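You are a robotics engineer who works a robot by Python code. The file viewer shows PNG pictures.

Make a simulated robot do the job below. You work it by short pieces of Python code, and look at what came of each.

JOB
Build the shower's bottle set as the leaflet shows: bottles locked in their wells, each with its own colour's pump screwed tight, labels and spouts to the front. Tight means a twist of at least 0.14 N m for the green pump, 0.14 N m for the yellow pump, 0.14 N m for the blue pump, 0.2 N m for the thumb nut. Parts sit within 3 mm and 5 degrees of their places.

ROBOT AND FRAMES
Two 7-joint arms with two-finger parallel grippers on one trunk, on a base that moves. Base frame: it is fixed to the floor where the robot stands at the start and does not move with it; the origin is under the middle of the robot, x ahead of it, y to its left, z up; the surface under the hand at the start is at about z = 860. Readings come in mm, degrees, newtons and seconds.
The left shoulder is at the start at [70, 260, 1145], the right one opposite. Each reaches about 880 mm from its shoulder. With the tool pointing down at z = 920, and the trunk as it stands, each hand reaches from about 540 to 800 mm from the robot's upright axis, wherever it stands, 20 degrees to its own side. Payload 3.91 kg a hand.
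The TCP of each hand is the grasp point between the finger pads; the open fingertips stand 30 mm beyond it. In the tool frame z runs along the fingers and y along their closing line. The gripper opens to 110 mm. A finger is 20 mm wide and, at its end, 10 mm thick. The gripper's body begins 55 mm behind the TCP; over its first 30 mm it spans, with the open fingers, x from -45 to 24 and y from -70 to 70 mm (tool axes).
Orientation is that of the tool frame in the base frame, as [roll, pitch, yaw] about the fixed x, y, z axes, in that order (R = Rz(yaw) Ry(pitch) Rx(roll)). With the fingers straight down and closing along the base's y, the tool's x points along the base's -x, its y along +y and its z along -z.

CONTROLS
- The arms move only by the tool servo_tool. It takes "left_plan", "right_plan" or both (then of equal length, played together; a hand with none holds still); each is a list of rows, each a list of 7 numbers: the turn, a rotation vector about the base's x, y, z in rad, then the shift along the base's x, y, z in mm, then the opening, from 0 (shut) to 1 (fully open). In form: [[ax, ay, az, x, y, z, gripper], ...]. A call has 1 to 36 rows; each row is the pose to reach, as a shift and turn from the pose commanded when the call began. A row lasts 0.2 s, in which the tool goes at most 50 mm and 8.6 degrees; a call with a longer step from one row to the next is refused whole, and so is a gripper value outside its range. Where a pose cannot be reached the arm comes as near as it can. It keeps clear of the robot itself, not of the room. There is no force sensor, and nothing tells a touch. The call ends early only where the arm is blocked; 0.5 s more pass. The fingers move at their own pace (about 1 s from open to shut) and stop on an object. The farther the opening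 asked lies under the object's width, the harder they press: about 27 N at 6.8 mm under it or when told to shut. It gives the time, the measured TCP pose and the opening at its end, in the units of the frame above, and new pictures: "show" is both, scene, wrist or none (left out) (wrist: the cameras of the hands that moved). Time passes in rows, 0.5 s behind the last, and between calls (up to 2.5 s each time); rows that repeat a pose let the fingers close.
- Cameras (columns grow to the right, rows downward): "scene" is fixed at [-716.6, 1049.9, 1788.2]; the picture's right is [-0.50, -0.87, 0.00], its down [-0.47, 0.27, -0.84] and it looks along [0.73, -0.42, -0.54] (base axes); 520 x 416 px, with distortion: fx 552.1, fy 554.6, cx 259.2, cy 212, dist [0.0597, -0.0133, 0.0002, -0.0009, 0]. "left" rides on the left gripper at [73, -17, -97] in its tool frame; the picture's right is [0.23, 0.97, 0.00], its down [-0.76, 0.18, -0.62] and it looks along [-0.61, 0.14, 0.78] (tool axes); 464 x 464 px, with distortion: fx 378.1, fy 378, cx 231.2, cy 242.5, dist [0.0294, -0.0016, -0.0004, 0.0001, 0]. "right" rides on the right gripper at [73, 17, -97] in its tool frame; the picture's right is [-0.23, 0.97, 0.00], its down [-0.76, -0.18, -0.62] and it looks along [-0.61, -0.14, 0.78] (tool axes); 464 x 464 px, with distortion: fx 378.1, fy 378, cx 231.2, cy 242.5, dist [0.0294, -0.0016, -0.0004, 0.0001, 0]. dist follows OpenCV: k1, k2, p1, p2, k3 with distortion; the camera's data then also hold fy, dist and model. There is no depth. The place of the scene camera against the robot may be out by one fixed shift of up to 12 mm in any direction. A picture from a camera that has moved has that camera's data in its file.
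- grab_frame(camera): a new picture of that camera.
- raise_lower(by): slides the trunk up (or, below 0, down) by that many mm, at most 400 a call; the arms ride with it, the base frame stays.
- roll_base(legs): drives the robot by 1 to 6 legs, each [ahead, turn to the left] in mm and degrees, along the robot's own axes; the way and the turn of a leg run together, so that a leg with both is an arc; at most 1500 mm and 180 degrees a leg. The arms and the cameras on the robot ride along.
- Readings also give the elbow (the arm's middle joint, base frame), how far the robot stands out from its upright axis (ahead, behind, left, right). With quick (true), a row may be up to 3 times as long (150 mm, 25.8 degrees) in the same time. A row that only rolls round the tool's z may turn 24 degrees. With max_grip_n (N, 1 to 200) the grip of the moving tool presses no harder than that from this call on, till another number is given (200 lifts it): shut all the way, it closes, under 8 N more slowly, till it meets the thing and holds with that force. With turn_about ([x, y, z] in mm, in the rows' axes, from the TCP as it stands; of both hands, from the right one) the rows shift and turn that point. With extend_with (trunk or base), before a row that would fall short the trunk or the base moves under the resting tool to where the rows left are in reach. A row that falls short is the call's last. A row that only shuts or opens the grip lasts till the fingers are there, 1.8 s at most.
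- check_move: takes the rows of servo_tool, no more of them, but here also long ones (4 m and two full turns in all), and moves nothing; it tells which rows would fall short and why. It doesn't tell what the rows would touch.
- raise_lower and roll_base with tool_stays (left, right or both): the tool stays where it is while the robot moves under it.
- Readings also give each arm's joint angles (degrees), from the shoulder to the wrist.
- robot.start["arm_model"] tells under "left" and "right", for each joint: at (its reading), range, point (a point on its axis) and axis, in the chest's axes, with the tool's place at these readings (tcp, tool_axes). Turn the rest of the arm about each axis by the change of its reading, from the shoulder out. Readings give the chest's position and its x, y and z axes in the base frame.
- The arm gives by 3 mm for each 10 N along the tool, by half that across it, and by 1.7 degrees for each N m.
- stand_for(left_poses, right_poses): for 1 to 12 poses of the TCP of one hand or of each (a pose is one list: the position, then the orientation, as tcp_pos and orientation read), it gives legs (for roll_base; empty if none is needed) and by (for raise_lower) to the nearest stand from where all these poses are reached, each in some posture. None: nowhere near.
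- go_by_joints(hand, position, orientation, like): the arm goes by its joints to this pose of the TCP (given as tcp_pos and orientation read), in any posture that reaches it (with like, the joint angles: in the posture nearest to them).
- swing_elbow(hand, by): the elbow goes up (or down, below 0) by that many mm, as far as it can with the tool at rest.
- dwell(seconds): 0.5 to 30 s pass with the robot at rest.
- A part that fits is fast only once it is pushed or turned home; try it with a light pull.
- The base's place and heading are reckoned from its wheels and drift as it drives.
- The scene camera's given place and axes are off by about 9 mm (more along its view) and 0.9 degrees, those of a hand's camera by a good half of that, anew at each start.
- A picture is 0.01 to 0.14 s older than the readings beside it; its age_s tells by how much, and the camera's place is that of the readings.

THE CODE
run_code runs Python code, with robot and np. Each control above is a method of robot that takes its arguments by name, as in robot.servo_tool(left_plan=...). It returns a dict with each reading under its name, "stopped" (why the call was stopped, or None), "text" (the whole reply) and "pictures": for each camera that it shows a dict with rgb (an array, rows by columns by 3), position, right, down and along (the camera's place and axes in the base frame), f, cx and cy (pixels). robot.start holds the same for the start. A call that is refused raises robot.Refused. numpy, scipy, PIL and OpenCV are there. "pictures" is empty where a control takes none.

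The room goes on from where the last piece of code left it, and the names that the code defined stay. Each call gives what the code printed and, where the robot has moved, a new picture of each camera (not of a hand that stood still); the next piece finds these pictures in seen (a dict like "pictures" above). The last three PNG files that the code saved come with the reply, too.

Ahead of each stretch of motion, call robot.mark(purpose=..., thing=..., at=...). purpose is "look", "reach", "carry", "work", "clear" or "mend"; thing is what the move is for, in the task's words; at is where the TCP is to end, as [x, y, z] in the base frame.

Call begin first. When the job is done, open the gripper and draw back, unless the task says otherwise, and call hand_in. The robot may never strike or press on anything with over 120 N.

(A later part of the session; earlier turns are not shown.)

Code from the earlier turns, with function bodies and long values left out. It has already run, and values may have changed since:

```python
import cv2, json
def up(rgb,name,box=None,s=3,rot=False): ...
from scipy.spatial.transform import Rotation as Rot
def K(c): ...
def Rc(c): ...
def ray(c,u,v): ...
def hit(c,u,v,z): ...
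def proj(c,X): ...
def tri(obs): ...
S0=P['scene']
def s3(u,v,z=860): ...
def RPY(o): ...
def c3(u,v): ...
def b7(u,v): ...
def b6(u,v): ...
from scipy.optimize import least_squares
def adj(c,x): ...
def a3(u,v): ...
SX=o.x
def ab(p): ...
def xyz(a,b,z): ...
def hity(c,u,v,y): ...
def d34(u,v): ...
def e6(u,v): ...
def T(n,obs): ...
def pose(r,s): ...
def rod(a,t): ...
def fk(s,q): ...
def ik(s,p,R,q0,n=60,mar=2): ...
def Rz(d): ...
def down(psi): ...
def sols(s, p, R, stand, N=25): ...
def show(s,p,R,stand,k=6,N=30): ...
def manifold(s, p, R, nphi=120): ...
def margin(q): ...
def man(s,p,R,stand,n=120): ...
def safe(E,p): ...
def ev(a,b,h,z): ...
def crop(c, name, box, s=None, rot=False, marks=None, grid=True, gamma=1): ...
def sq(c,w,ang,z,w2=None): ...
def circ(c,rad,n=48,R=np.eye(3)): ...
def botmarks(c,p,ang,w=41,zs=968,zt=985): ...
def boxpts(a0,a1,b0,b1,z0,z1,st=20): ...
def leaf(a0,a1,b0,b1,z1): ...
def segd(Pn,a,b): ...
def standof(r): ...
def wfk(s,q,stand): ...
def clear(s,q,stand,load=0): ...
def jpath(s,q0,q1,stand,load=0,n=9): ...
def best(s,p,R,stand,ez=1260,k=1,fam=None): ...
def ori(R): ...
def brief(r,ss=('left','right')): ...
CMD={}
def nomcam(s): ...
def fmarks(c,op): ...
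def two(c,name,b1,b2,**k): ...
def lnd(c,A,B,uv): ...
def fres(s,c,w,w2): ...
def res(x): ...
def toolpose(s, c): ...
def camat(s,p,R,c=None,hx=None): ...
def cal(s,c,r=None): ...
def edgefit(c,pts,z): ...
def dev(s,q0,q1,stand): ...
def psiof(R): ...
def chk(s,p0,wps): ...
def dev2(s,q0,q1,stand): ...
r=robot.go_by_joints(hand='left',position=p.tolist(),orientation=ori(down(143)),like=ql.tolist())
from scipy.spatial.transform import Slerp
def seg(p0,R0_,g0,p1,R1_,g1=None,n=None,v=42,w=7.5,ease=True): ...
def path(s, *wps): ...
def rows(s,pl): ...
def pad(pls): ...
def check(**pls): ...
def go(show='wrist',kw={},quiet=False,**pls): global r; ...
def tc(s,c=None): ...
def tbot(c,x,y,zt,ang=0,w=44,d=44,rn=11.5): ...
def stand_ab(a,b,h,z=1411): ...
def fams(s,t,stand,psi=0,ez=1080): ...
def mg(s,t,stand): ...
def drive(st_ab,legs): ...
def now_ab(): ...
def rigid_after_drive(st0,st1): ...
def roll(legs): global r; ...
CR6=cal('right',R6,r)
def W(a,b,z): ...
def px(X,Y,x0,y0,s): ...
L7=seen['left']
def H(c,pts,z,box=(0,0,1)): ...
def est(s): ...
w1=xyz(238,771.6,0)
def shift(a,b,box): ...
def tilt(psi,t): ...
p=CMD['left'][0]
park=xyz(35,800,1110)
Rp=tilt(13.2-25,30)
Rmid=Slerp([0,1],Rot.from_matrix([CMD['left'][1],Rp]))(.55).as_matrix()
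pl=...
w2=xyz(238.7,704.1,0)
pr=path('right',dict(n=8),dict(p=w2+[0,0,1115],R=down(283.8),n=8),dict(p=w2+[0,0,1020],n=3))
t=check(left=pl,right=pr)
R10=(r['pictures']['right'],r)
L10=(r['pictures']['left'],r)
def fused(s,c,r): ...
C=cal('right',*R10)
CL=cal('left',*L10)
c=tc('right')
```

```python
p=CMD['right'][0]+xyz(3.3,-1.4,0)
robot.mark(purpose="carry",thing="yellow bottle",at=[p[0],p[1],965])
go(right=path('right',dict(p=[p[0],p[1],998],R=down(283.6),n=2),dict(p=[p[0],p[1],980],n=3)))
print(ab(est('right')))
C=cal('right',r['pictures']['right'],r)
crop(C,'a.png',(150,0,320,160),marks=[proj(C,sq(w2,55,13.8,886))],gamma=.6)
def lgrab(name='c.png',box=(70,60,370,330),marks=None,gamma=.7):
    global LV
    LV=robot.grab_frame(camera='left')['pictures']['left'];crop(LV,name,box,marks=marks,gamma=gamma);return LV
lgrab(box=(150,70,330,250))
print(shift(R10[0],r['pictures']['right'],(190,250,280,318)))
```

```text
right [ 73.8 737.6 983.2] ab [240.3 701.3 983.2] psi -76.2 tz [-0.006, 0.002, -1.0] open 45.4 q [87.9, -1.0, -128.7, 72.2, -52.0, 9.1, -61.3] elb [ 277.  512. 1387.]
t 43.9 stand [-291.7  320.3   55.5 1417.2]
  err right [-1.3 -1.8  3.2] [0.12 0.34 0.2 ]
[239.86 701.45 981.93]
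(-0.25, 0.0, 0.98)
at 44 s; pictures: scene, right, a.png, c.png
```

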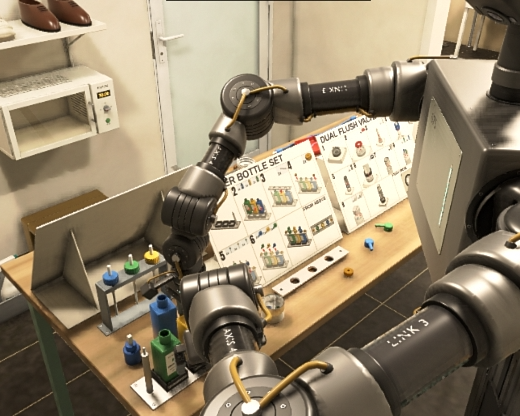

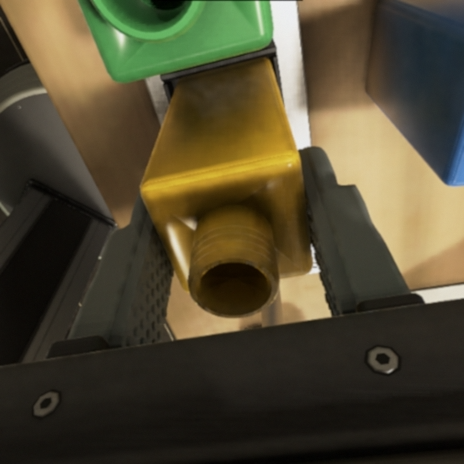

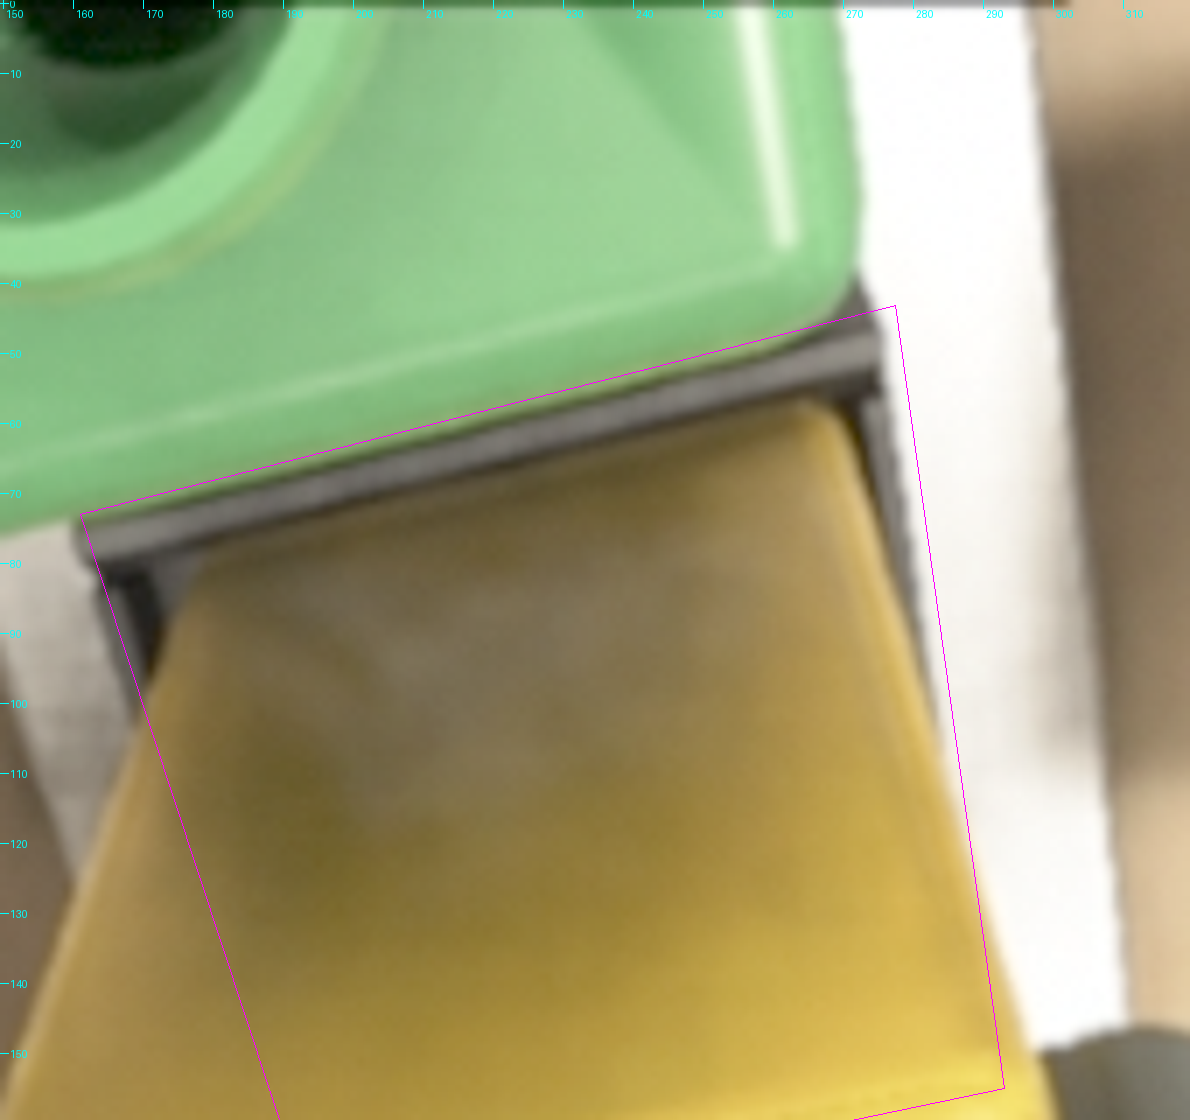

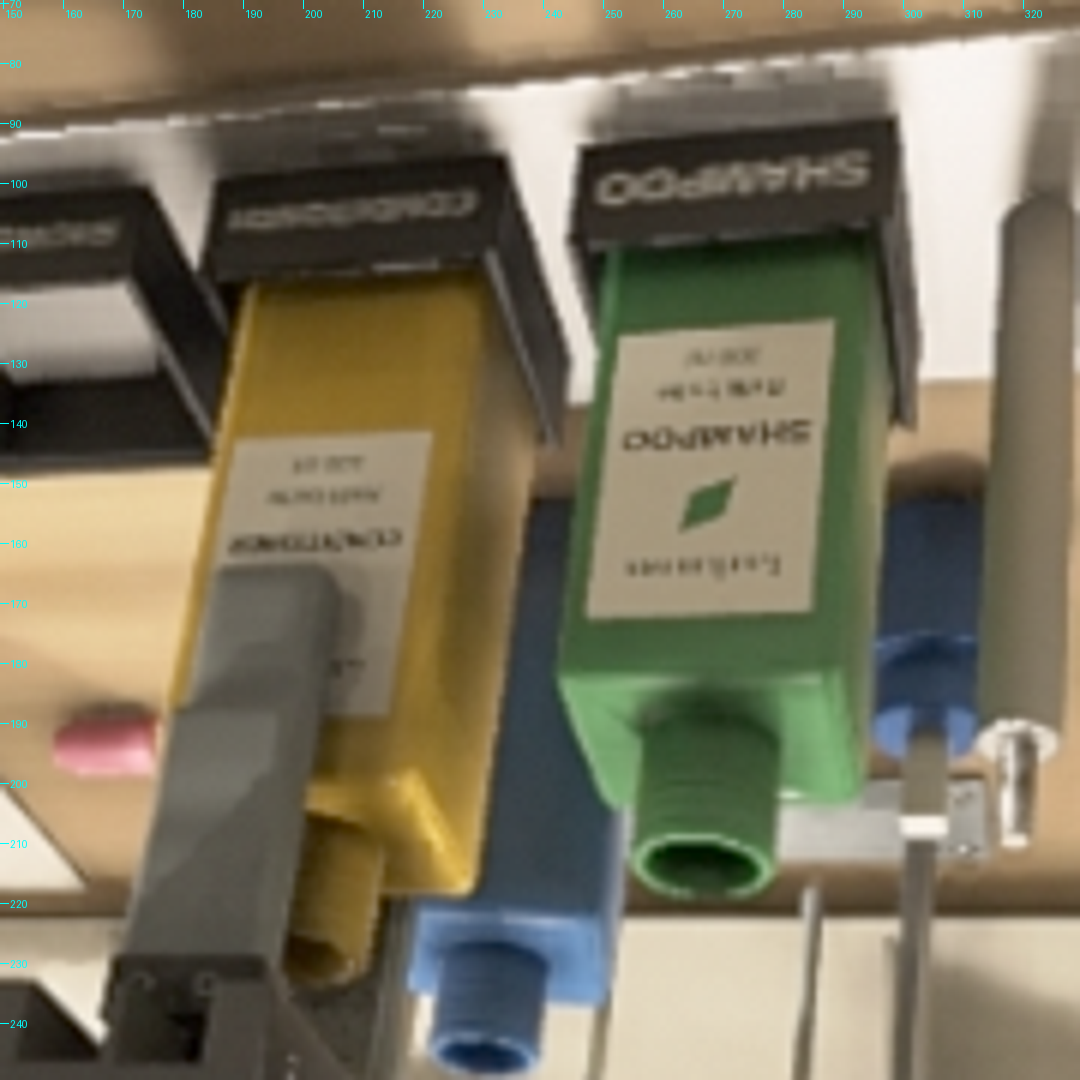

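```python
p=CMD['right'][0]+xyz(-2.2,0.6,0)
go(right=path('right',dict(p=[p[0],p[1],979],n=1),dict(p=[p[0],p[1],964],n=3)))
print(ab(est('right')))
lgrab(box=(150,70,330,250))
print(shift(R10[0],r['pictures']['right'],(190,250,280,318)))
```

```text
right [ 71.  738.  966.4] ab [237.6 702.3 966.4] psi -76.2 tz [0.002, -0.007, -1.0] open 45.4 q [84.5, -1.8, -127.8, 68.3, -53.0, 8.0, -63.7] elb [ 266.  510. 1369.]
t 45.2 stand [-292.5  319.3   55.4 1422. ]
  err right [-1.9 -1.5  2.4] [-0.39 -0.09  0.2 ]
[237.43 701.47 965.5 ]
(-0.25, -0.25, 0.97)
at 45 s; pictures: scene, right, c.png
```

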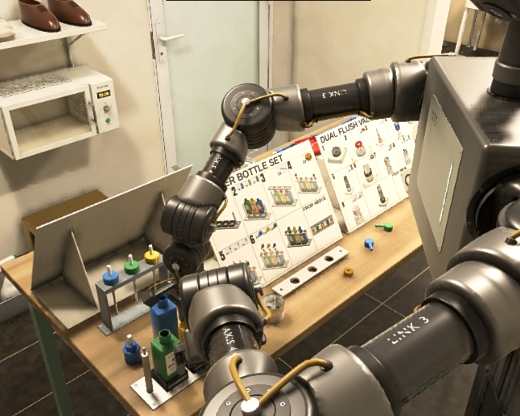

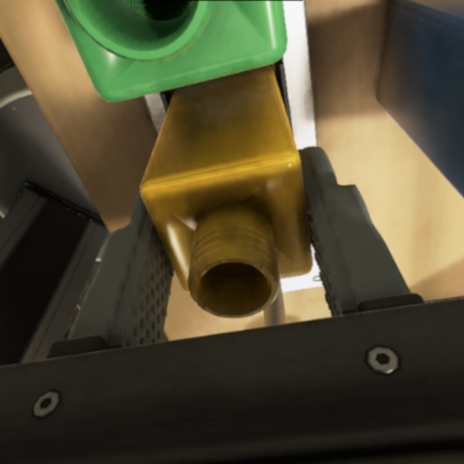

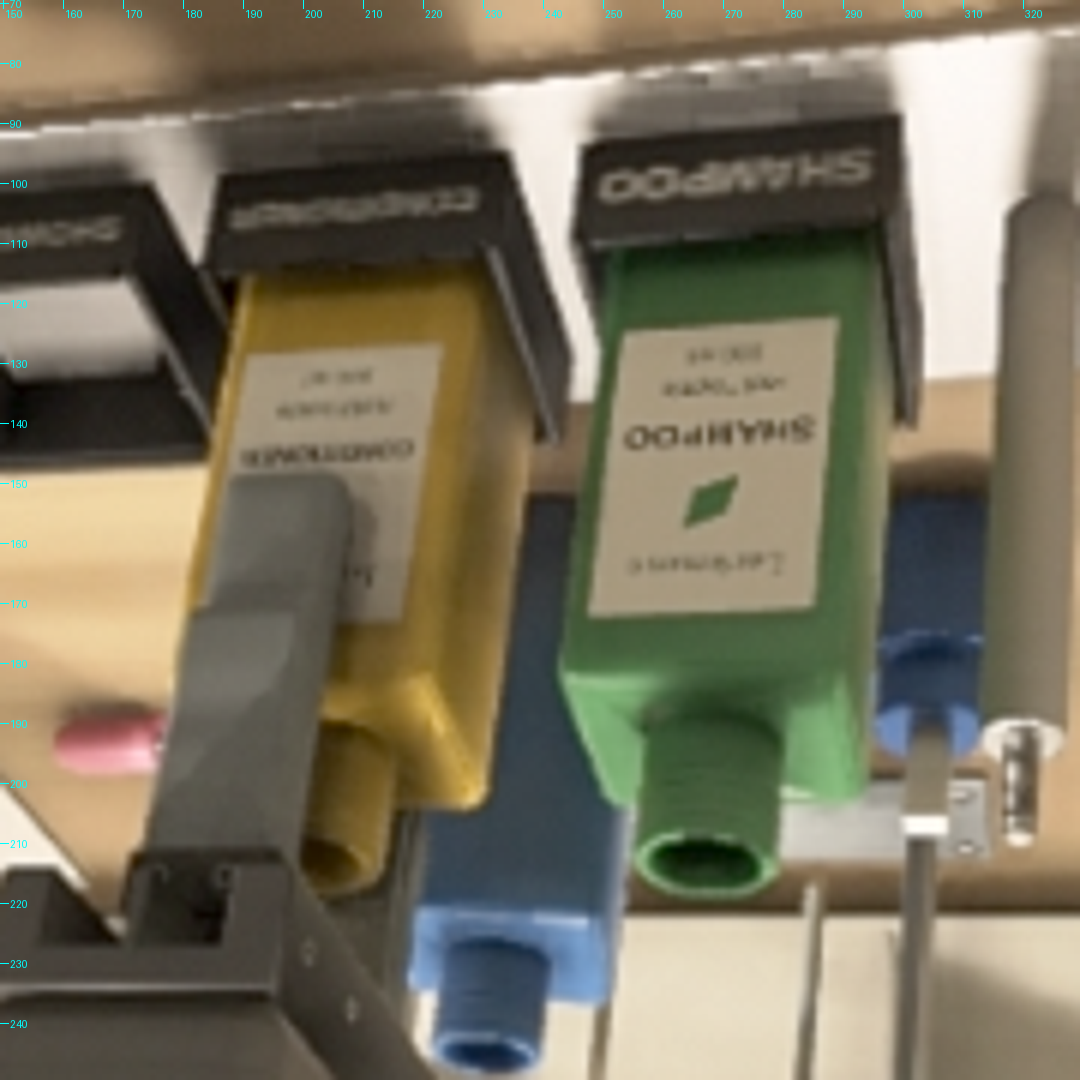

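```python
R11=(r['pictures']['right'],r)
p=CMD['right'][0];B=xyz(336.3,712.5,0)
pr=path('right',dict(g=.62,now=True,n=1),dict(p=p+[0,0,70],n=2,ease=False),dict(p=B+[0,0,1070]+xyz(2,1,0),R=down(185.2),g=.65,n=14))
t=check(right=pr+[(B+[0,0,960],down(185.2),.65)]);print(t)
robot.mark(purpose="reach",thing="blue bottle",at=(B+[0,0,960]).tolist())
go(right=pr)
print(ab(est('right')))
C=cal('right',r['pictures']['right'],r)
crop(C,'a.png',(140,0,320,180),marks=botmarks(C,B,5.2,45.6,962),gamma=.7)
```

```text
every row is in reach
right [ 165.9  772.  1070.8] ab [ 337.8  713.7 1070.8] psi -175.0 tz [-0.001, -0.007, -1.0] open 70.6 q [88.9, 3.9, -110.8, 53.9, -72.6, 11.4, 12.5] elb [ 294.  492. 1401.]
t 49.2 stand [-291.1  321.2   55.5 1418.6]
  err right [-0.5  0.1  0.8] [-0.41  0.06 -0.2 ]
[ 336.92  714.15 1070.26]
at 49 s; pictures: scene, right, a.png
```

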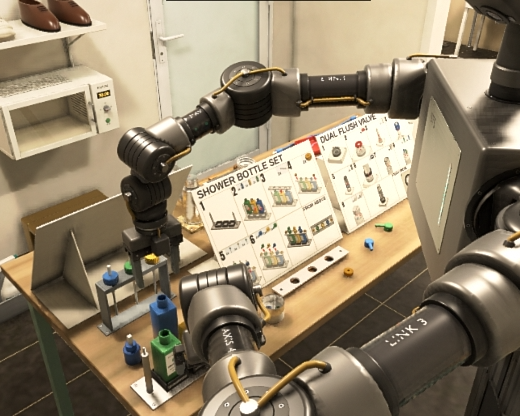

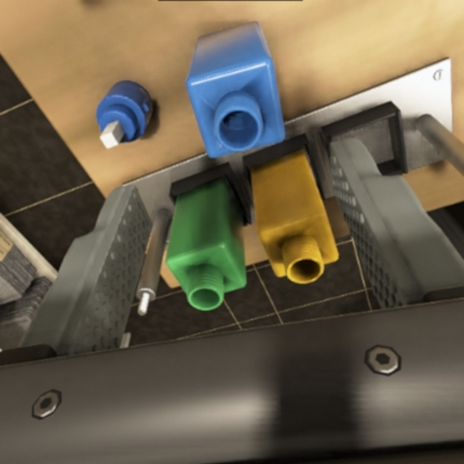

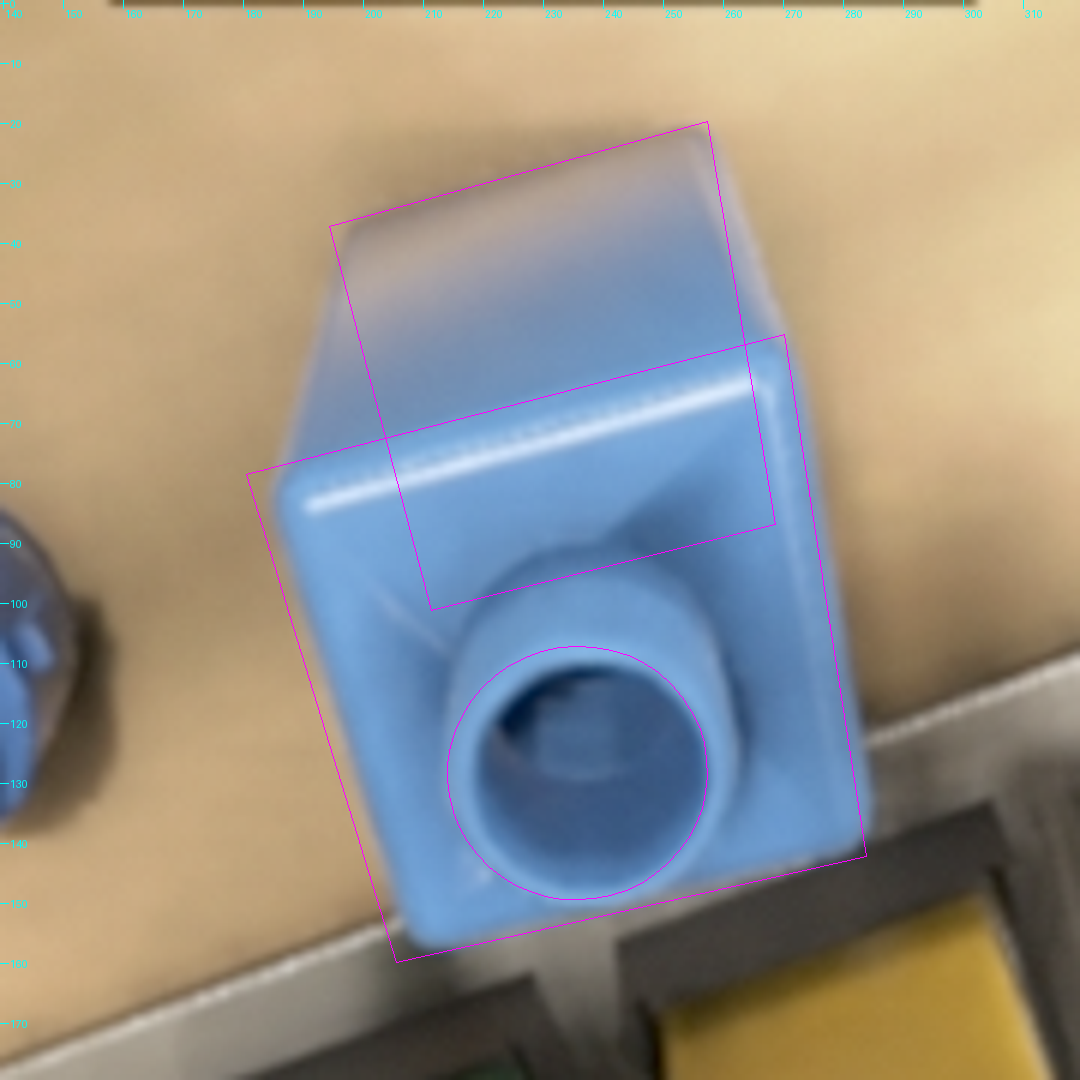

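```python
R12=(r['pictures']['right'],r)
p=CMD['right'][0]+xyz(-.5,-2.5,0);p[2]=961
go(right=path('right',dict(p=p,n=5),dict(n=1),dict(g=0,now=True,n=1)))
print(ab(est('right')))
c=tc('right',r['pictures']['right']);crop(c,'b.png',(120,40,340,340),marks=tbot(c,0,0,-24,w=45.6,d=45.6),gamma=.7)
```

```text
right [165.8 768.6 958.8] ab [336.9 710.4 958.8] psi -174.9 tz [0.0, -0.005, -1.0] open 45.5 q [77.1, -1.6, -116.8, 38.0, -63.4, 11.8, 5.7] elb [ 263.  508. 1321.]
t 51.7 stand [-291.6  321.4   55.5 1418.6]
  err right [-0.7 -0.8 -2.2] [-0.3  -0.03 -0.1 ]
[336.22 710.19 958.56]
at 52 s; pictures: scene, right, b.png
```

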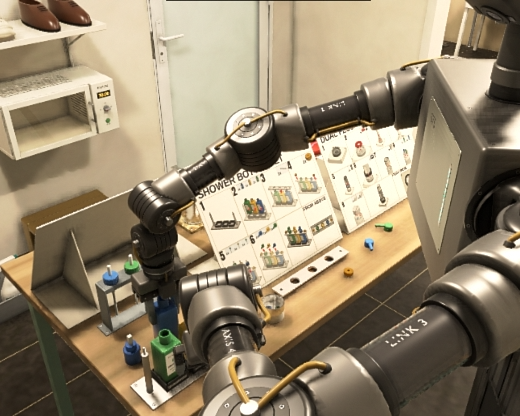

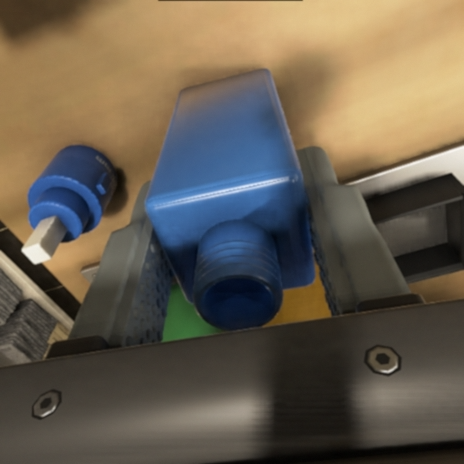

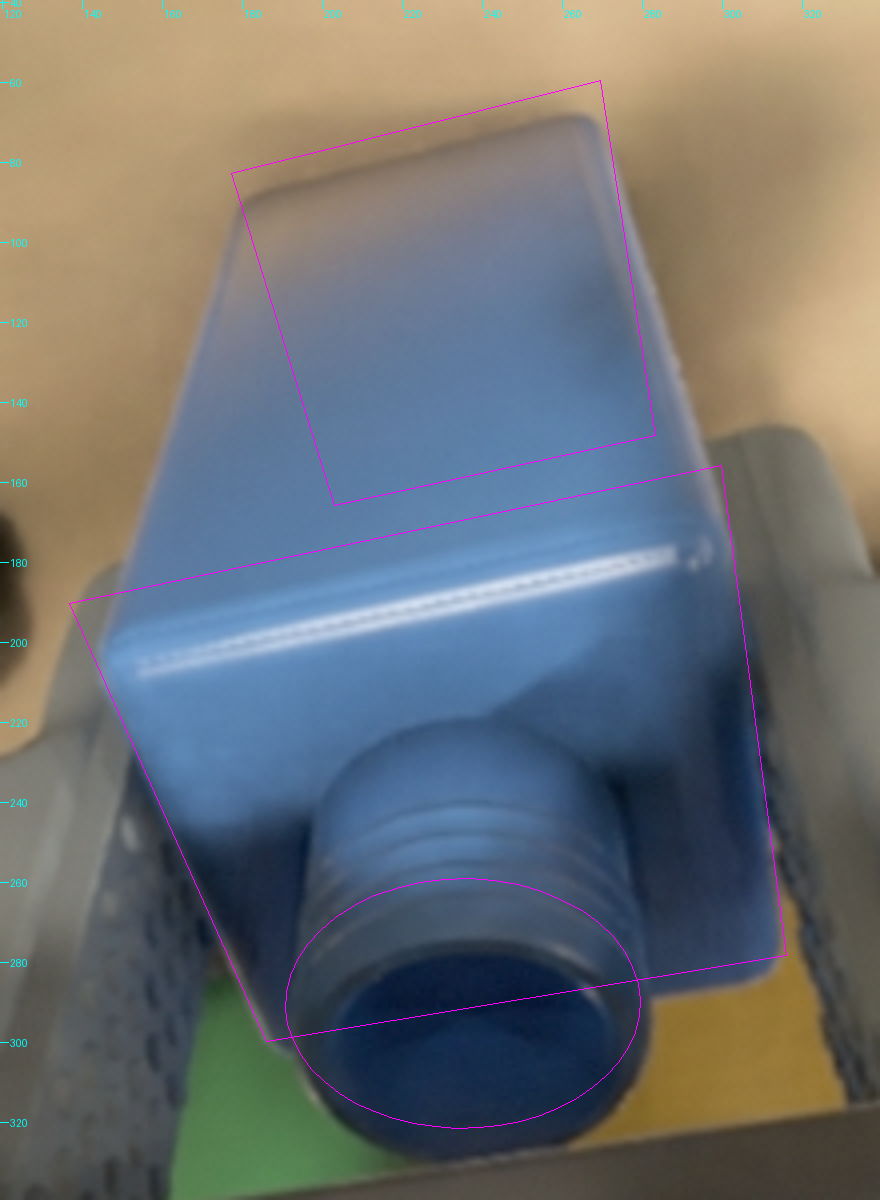

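```python
print([hit(c,*px(X,Y_,120,40,4),98.5).round(1) for X,Y_ in[(270,190),(570,115)]],hit(c,*px(478,1052,120,40,4),-26.3))
p=CMD['right'][0];w3=xyz(237.9,636.6,0);tg=xyz(238.9,634.6,0)
pr=path('right',dict(p=p+[0,0,20],n=1),dict(p=xyz(325,695,1090),R=down(150),n=5,ease=False),dict(p=tg+[0,0,1100],R=down(110),n=6,ease=False),dict(p=tg+[0,0,1035],R=down(103.8),n=2),dict(p=tg+[0,0,1012],n=2))
t=check(right=pr);print(t)
robot.mark(purpose="carry",thing="blue bottle",at=(tg+[0,0,963]).tolist())
go(right=pr)
print(ab(est('right')))
C=cal('right',r['pictures']['right'],r)
crop(C,'a.png',(150,0,320,160),marks=[proj(C,sq(w3,55,13.8,886)),(proj(C,sq(w3,55,13.8,865)),'cyan')],gamma=.6)
lgrab(box=(70,70,330,260))
```

```text
[array([ 20.5, -18.4,  98.5]), array([20.5, 18.6, 98.5])] [ -1.44   0.66 -26.3 ]
every row is in reach
right [  86.3  672.  1011.4] ab [ 237.5  634.5 1011.4] psi 104.0 tz [-0.003, -0.004, -1.0] open 45.5 q [84.0, 13.3, -111.7, 90.4, -67.0, -5.7, 118.7] elb [ 332.  439. 1372.]
t 55.4 stand [-291.5  323.4   55.5 1423.6]
  err right [-1.4 -0.4 -0.6] [-0.24  0.15  0.2 ]
[ 236.92  634.32 1011.52]
at 55 s; pictures: scene, right, a.png, c.png
```

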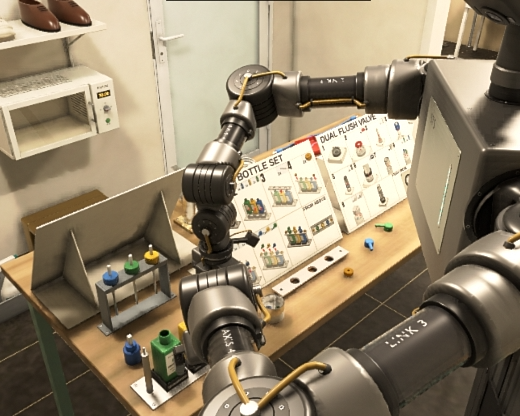

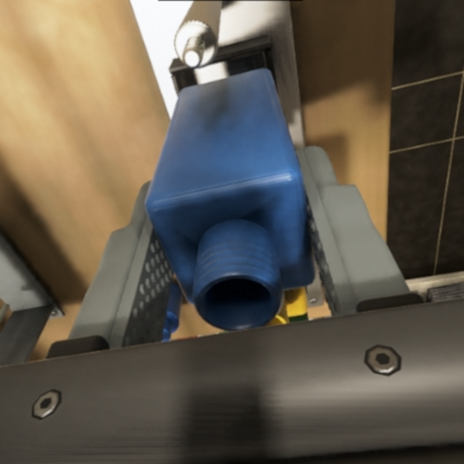

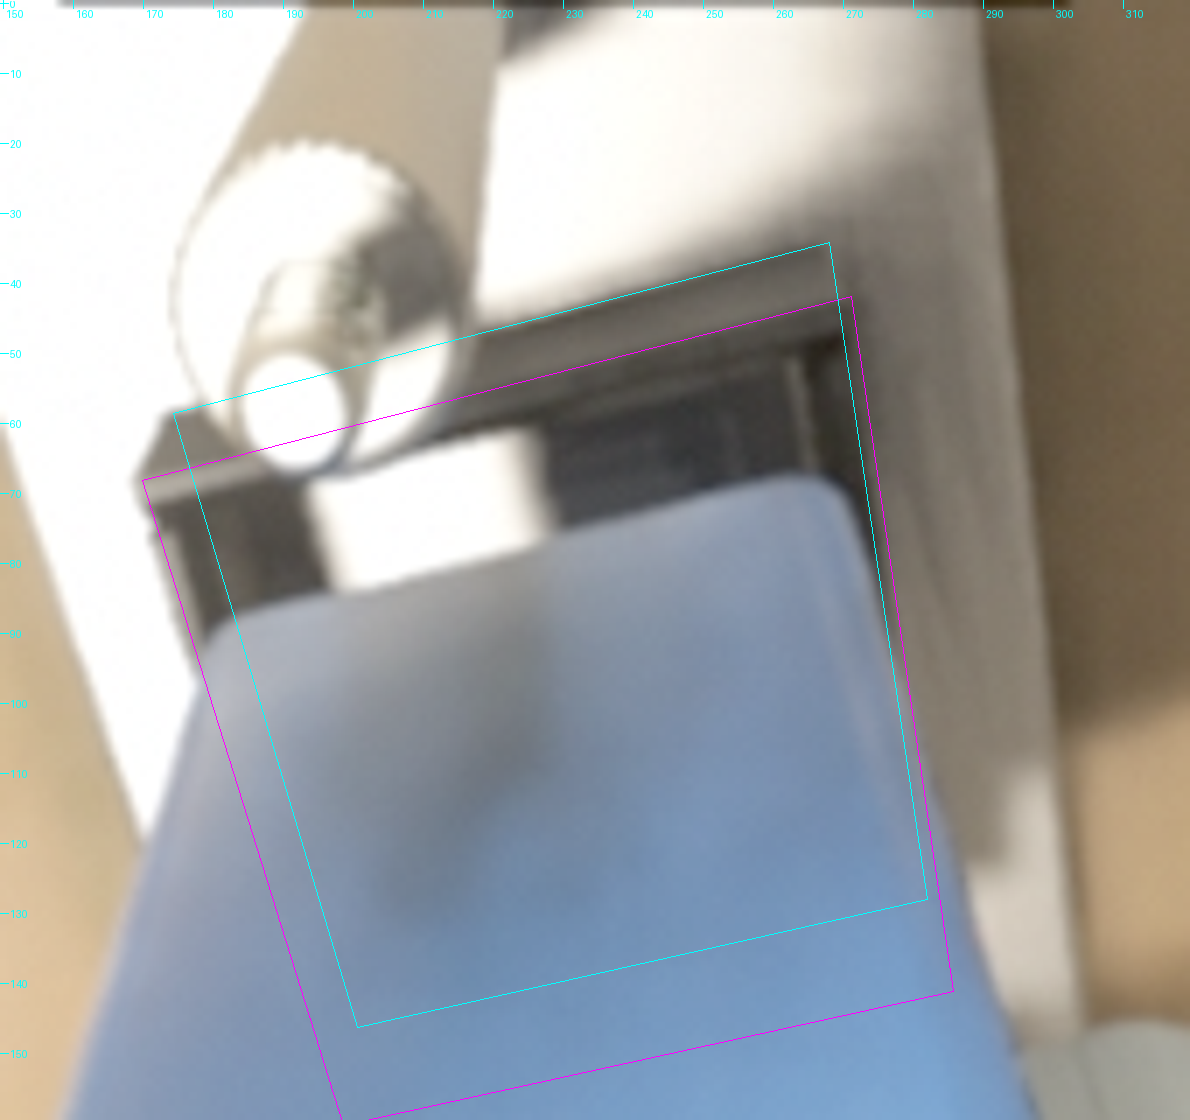

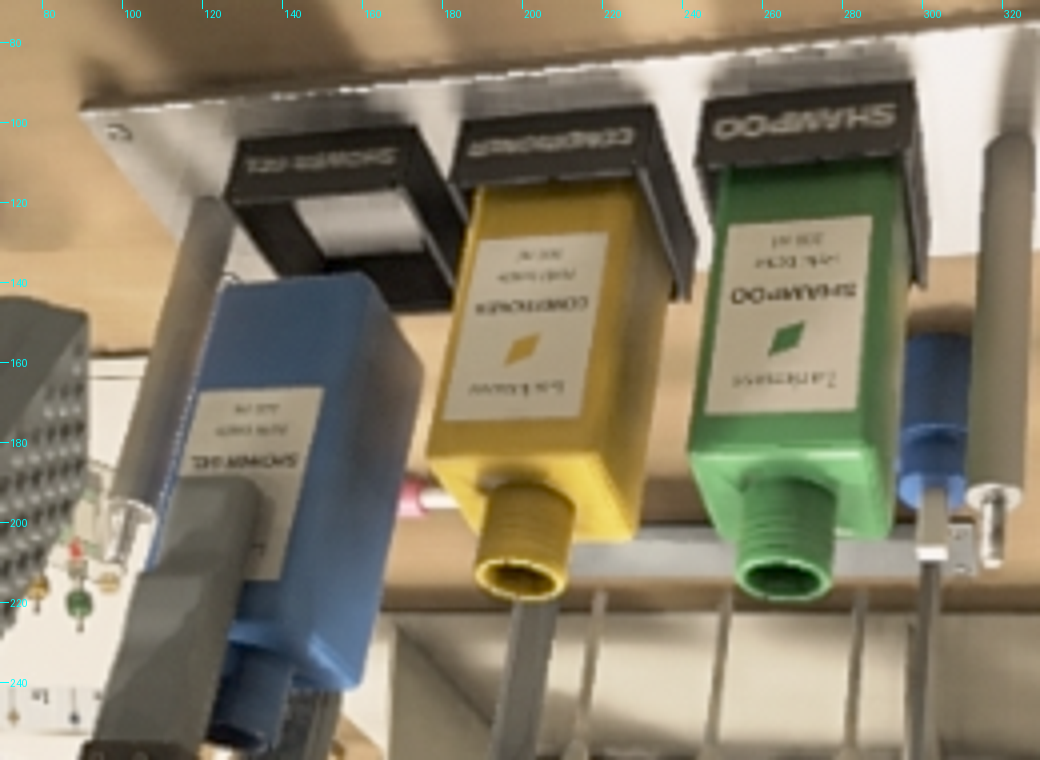

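```python
R13=(r['pictures']['right'],r)
p=CMD['right'][0]+xyz(.6,0,0)
go(right=path('right',dict(p=[p[0],p[1],975],n=4)))
e=est('right');print(ab(e),shift(R13[0],r['pictures']['right'],(195,262,280,318)))
if e[2]<977:
    go(right=path('right',dict(p=[p[0],p[1],962.5],n=2)))
    print(ab(est('right')),shift(R13[0],r['pictures']['right'],(195,262,280,318)))
lgrab(box=(70,70,330,260))
```

```text
right [ 87.9 671.7 974.8] ab [239.  633.9 974.8] psi 103.9 tz [-0.005, -0.001, -1.0] open 45.5 q [80.0, 12.4, -113.0, 85.7, -64.1, -7.7, 115.0] elb [ 323.  442. 1346.]
t 56.7 stand [-291.   323.2   55.5 1422.9]
  err right [-0.4 -0.8 -0.2] [-0.07  0.29  0.1 ]
[238.39 634.07 974.62] (0.0, 0.0, 0.99)
right [ 86.9 670.8 964.4] ab [237.8 633.2 964.4] psi 103.9 tz [-0.003, -0.001, -1.0] open 45.5 q [78.8, 12.0, -113.4, 84.1, -63.3, -8.2, 114.0] elb [ 322.  446. 1342.]
t 57.5 stand [-292.   322.6   55.5 1423.4]
  err right [-1.4 -1.7  1.9] [-0.05  0.19  0.1 ]
[237.74 633.91 964.31] (0.0, 0.0, 0.98)
at 58 s; pictures: scene, right, c.png
```

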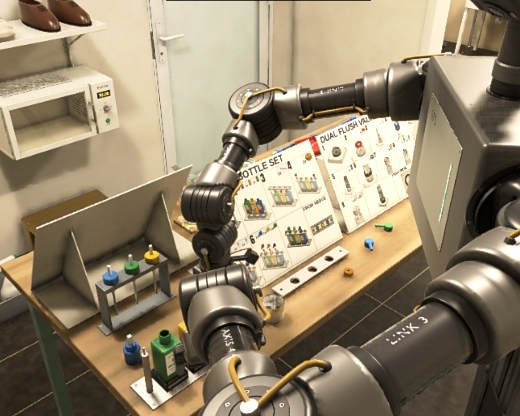

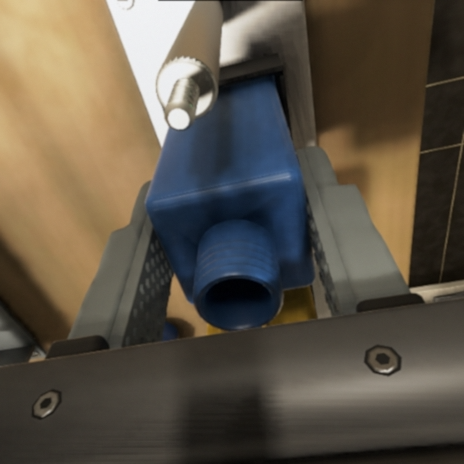

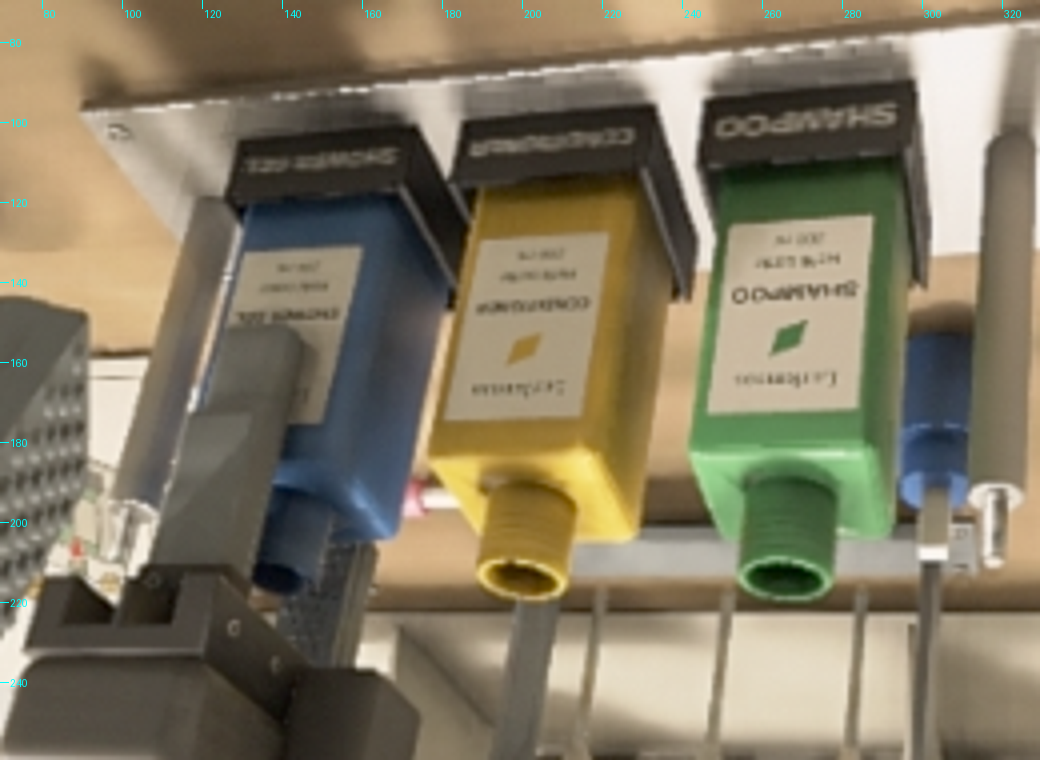

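```python
R14=(r['pictures']['right'],r)
crop(CR6,'a.png',(30,40,240,350),gamma=.8)
def s6(X,Y_): return (80+X/6-.5,230+Y_/6-.5)
# scene camera refit in the present frame (start picture), from points measured by the hand cameras
C13=cal('right',*R13);C14=cal('right',*R14)
print(tri([(C13,*px(295,410,150,0,7)),(C14,178.5,118.5)]))
pR=ab(hit(C13,*px(295,410,150,0,7),990.5));print(pR)
KP=[(W(237.3,822,990.5),s6(384,708)),(W(pR[0],pR[1],990.5),s6(928,373)),(W(336.2,711.7,985),s6(491,405)),(W(278.9,844.4,865),s6(301,934)),(W(196.3,843.6,865),s6(441,1076)),(W(199,565,865),s6(1048,655))]
def res(x):
    S=adj(S0,x);return np.r_[np.concatenate([proj(S,X)-uv for X,uv in KP])/.5,(x[:3]-SX[:3])/15,(x[3:]-SX[3:])/[.3,.3,1.2]]
o=least_squares(res,SX);print(o.x,o.fun);SX2=o.x;SS=adj(S0,SX2)
for n,uv,z in[('h1',a3(843,868),865),('h2',a3(1021,754),865),('hm',a3(937,805),865),('nut1',e6(411,1084),870),('nut2',e6(984,594),870),('hb',e6(534,908),875),('hg',e6(651,810),875),('glass',a3(818,905),905),('ystem',s6(421,92),1024),('gstem',s6(299,150),1024),('bstem',s6(172,215),1024)]:
    print(n,ab(hit(SS,*uv,z)).round(1))
```

```text
(array([ 98.57, 627.21, 984.25]), [array([0.2, 0.1]), array([-0.3, -0.1])])
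[238.37 586.89 990.5 ]
[-17.61  -0.83   4.48  -0.21  -0.05  -0.29] [ 0.27 -0.95  0.63 -0.13  0.86  1.96 -0.19  0.04 -1.17  0.97 -0.26 -1.97 -0.97 -0.11  0.18 -0.37  0.28  0.37]
h1 [276.6 399.9 865. ]
h2 [276.9 162.8 865. ]
hm [279.3 277.2 865. ]
nut1 [203.7 218.8 870. ]
nut2 [ 261.5 -350.   870. ]
hb [244.4  76.9 875. ]
hg [255.9 -32.8 875. ]
glass [226.3 480.  905. ]
ystem [ 471.2  647.8 1024. ]
gstem [ 471.4  702.8 1024. ]
bstem [ 469.1  758.6 1024. ]
at 58 s; pictures: a.png
```

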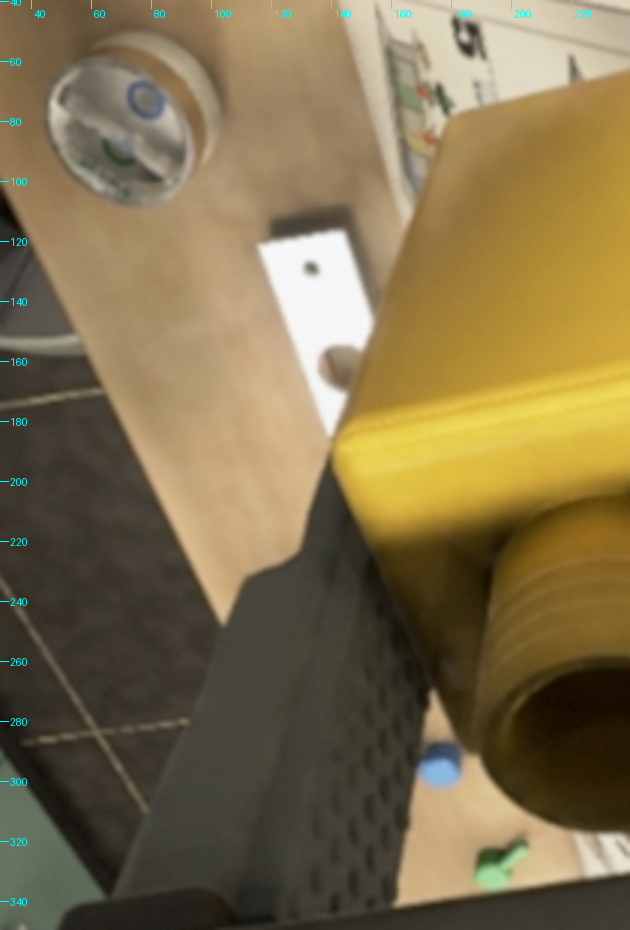

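```python
print(tri([(CR6,133.2,128.8),(SS,*a3(843,868))]),ab(tri([(CR6,133.2,128.8),(SS,*a3(843,868))])[0]),ab(hit(CR6,133.2,128.8,866)),ab(hit(CR6,176,296,875)),ab(hit(CR6,193.5,330.5,875)))
p=CMD['right'][0]
pr=path('right',dict(g=.6,now=True,n=1),dict(p=p+[0,0,72],n=2,ease=False),dict(p=xyz(255,490,1030),n=4,ease=False),dict(p=xyz(272,330,975),n=4,ease=False),dict(p=xyz(275,282,950),R=down(103.2),n=2))
t=check(right=pr+[(xyz(275,282,893),down(103.2),.6)]);print(t)
if t=='every row is in reach':
    robot.mark(purpose="reach",thing="lock bar",at=xyz(275,282,893).tolist())
    go(right=pr)
```

```text
(array([167.23, 461.02, 875.51]), [array([-0.2,  1.2]), array([-0.5,  0.3])]) [268.08 410.65 875.51] [265.78 408.85 866.  ] [245.13  86.75 875.  ] [255.51 -18.02 875.  ]
every row is in reach
right [202.1 337.7 952. ] ab [273.9 282.6 952. ] psi 103.4 tz [-0.004, 0.001, -1.0] open 65.6 q [71.5, 65.0, -120.3, 122.7, -51.3, -30.1, 91.0] elb [ 363.  102. 1349.]
t 61.2 stand [-291.   321.    55.5 1422.8]
  err right [-1.2  0.4  2. ] [0.05 0.22 0.2 ]
at 61 s; pictures: scene, right
```

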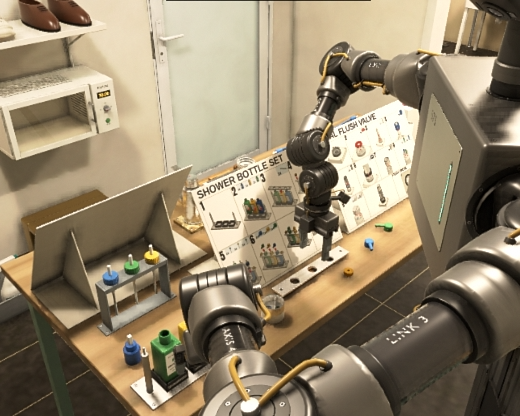

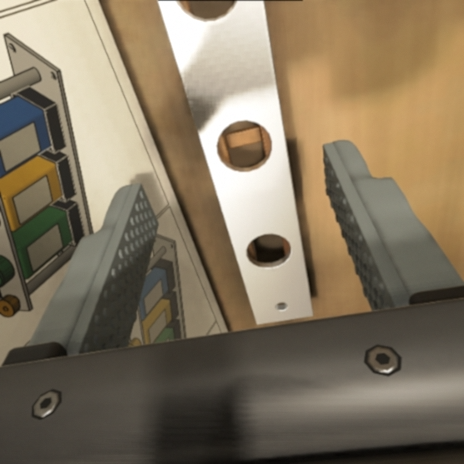

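```python
R15=(r['pictures']['right'],r);C15=cal('right',*R15);print(ab(est('right')))
crop(C15,'a.png',(140,0,340,200),gamma=1)
crop(C15,'b.png',(200,200,340,340),gamma=1)
lgrab(box=(70,70,350,260))
```

```text
[273.9  282.19 951.99]
at 61 s; pictures: a.png, b.png, c.png
```

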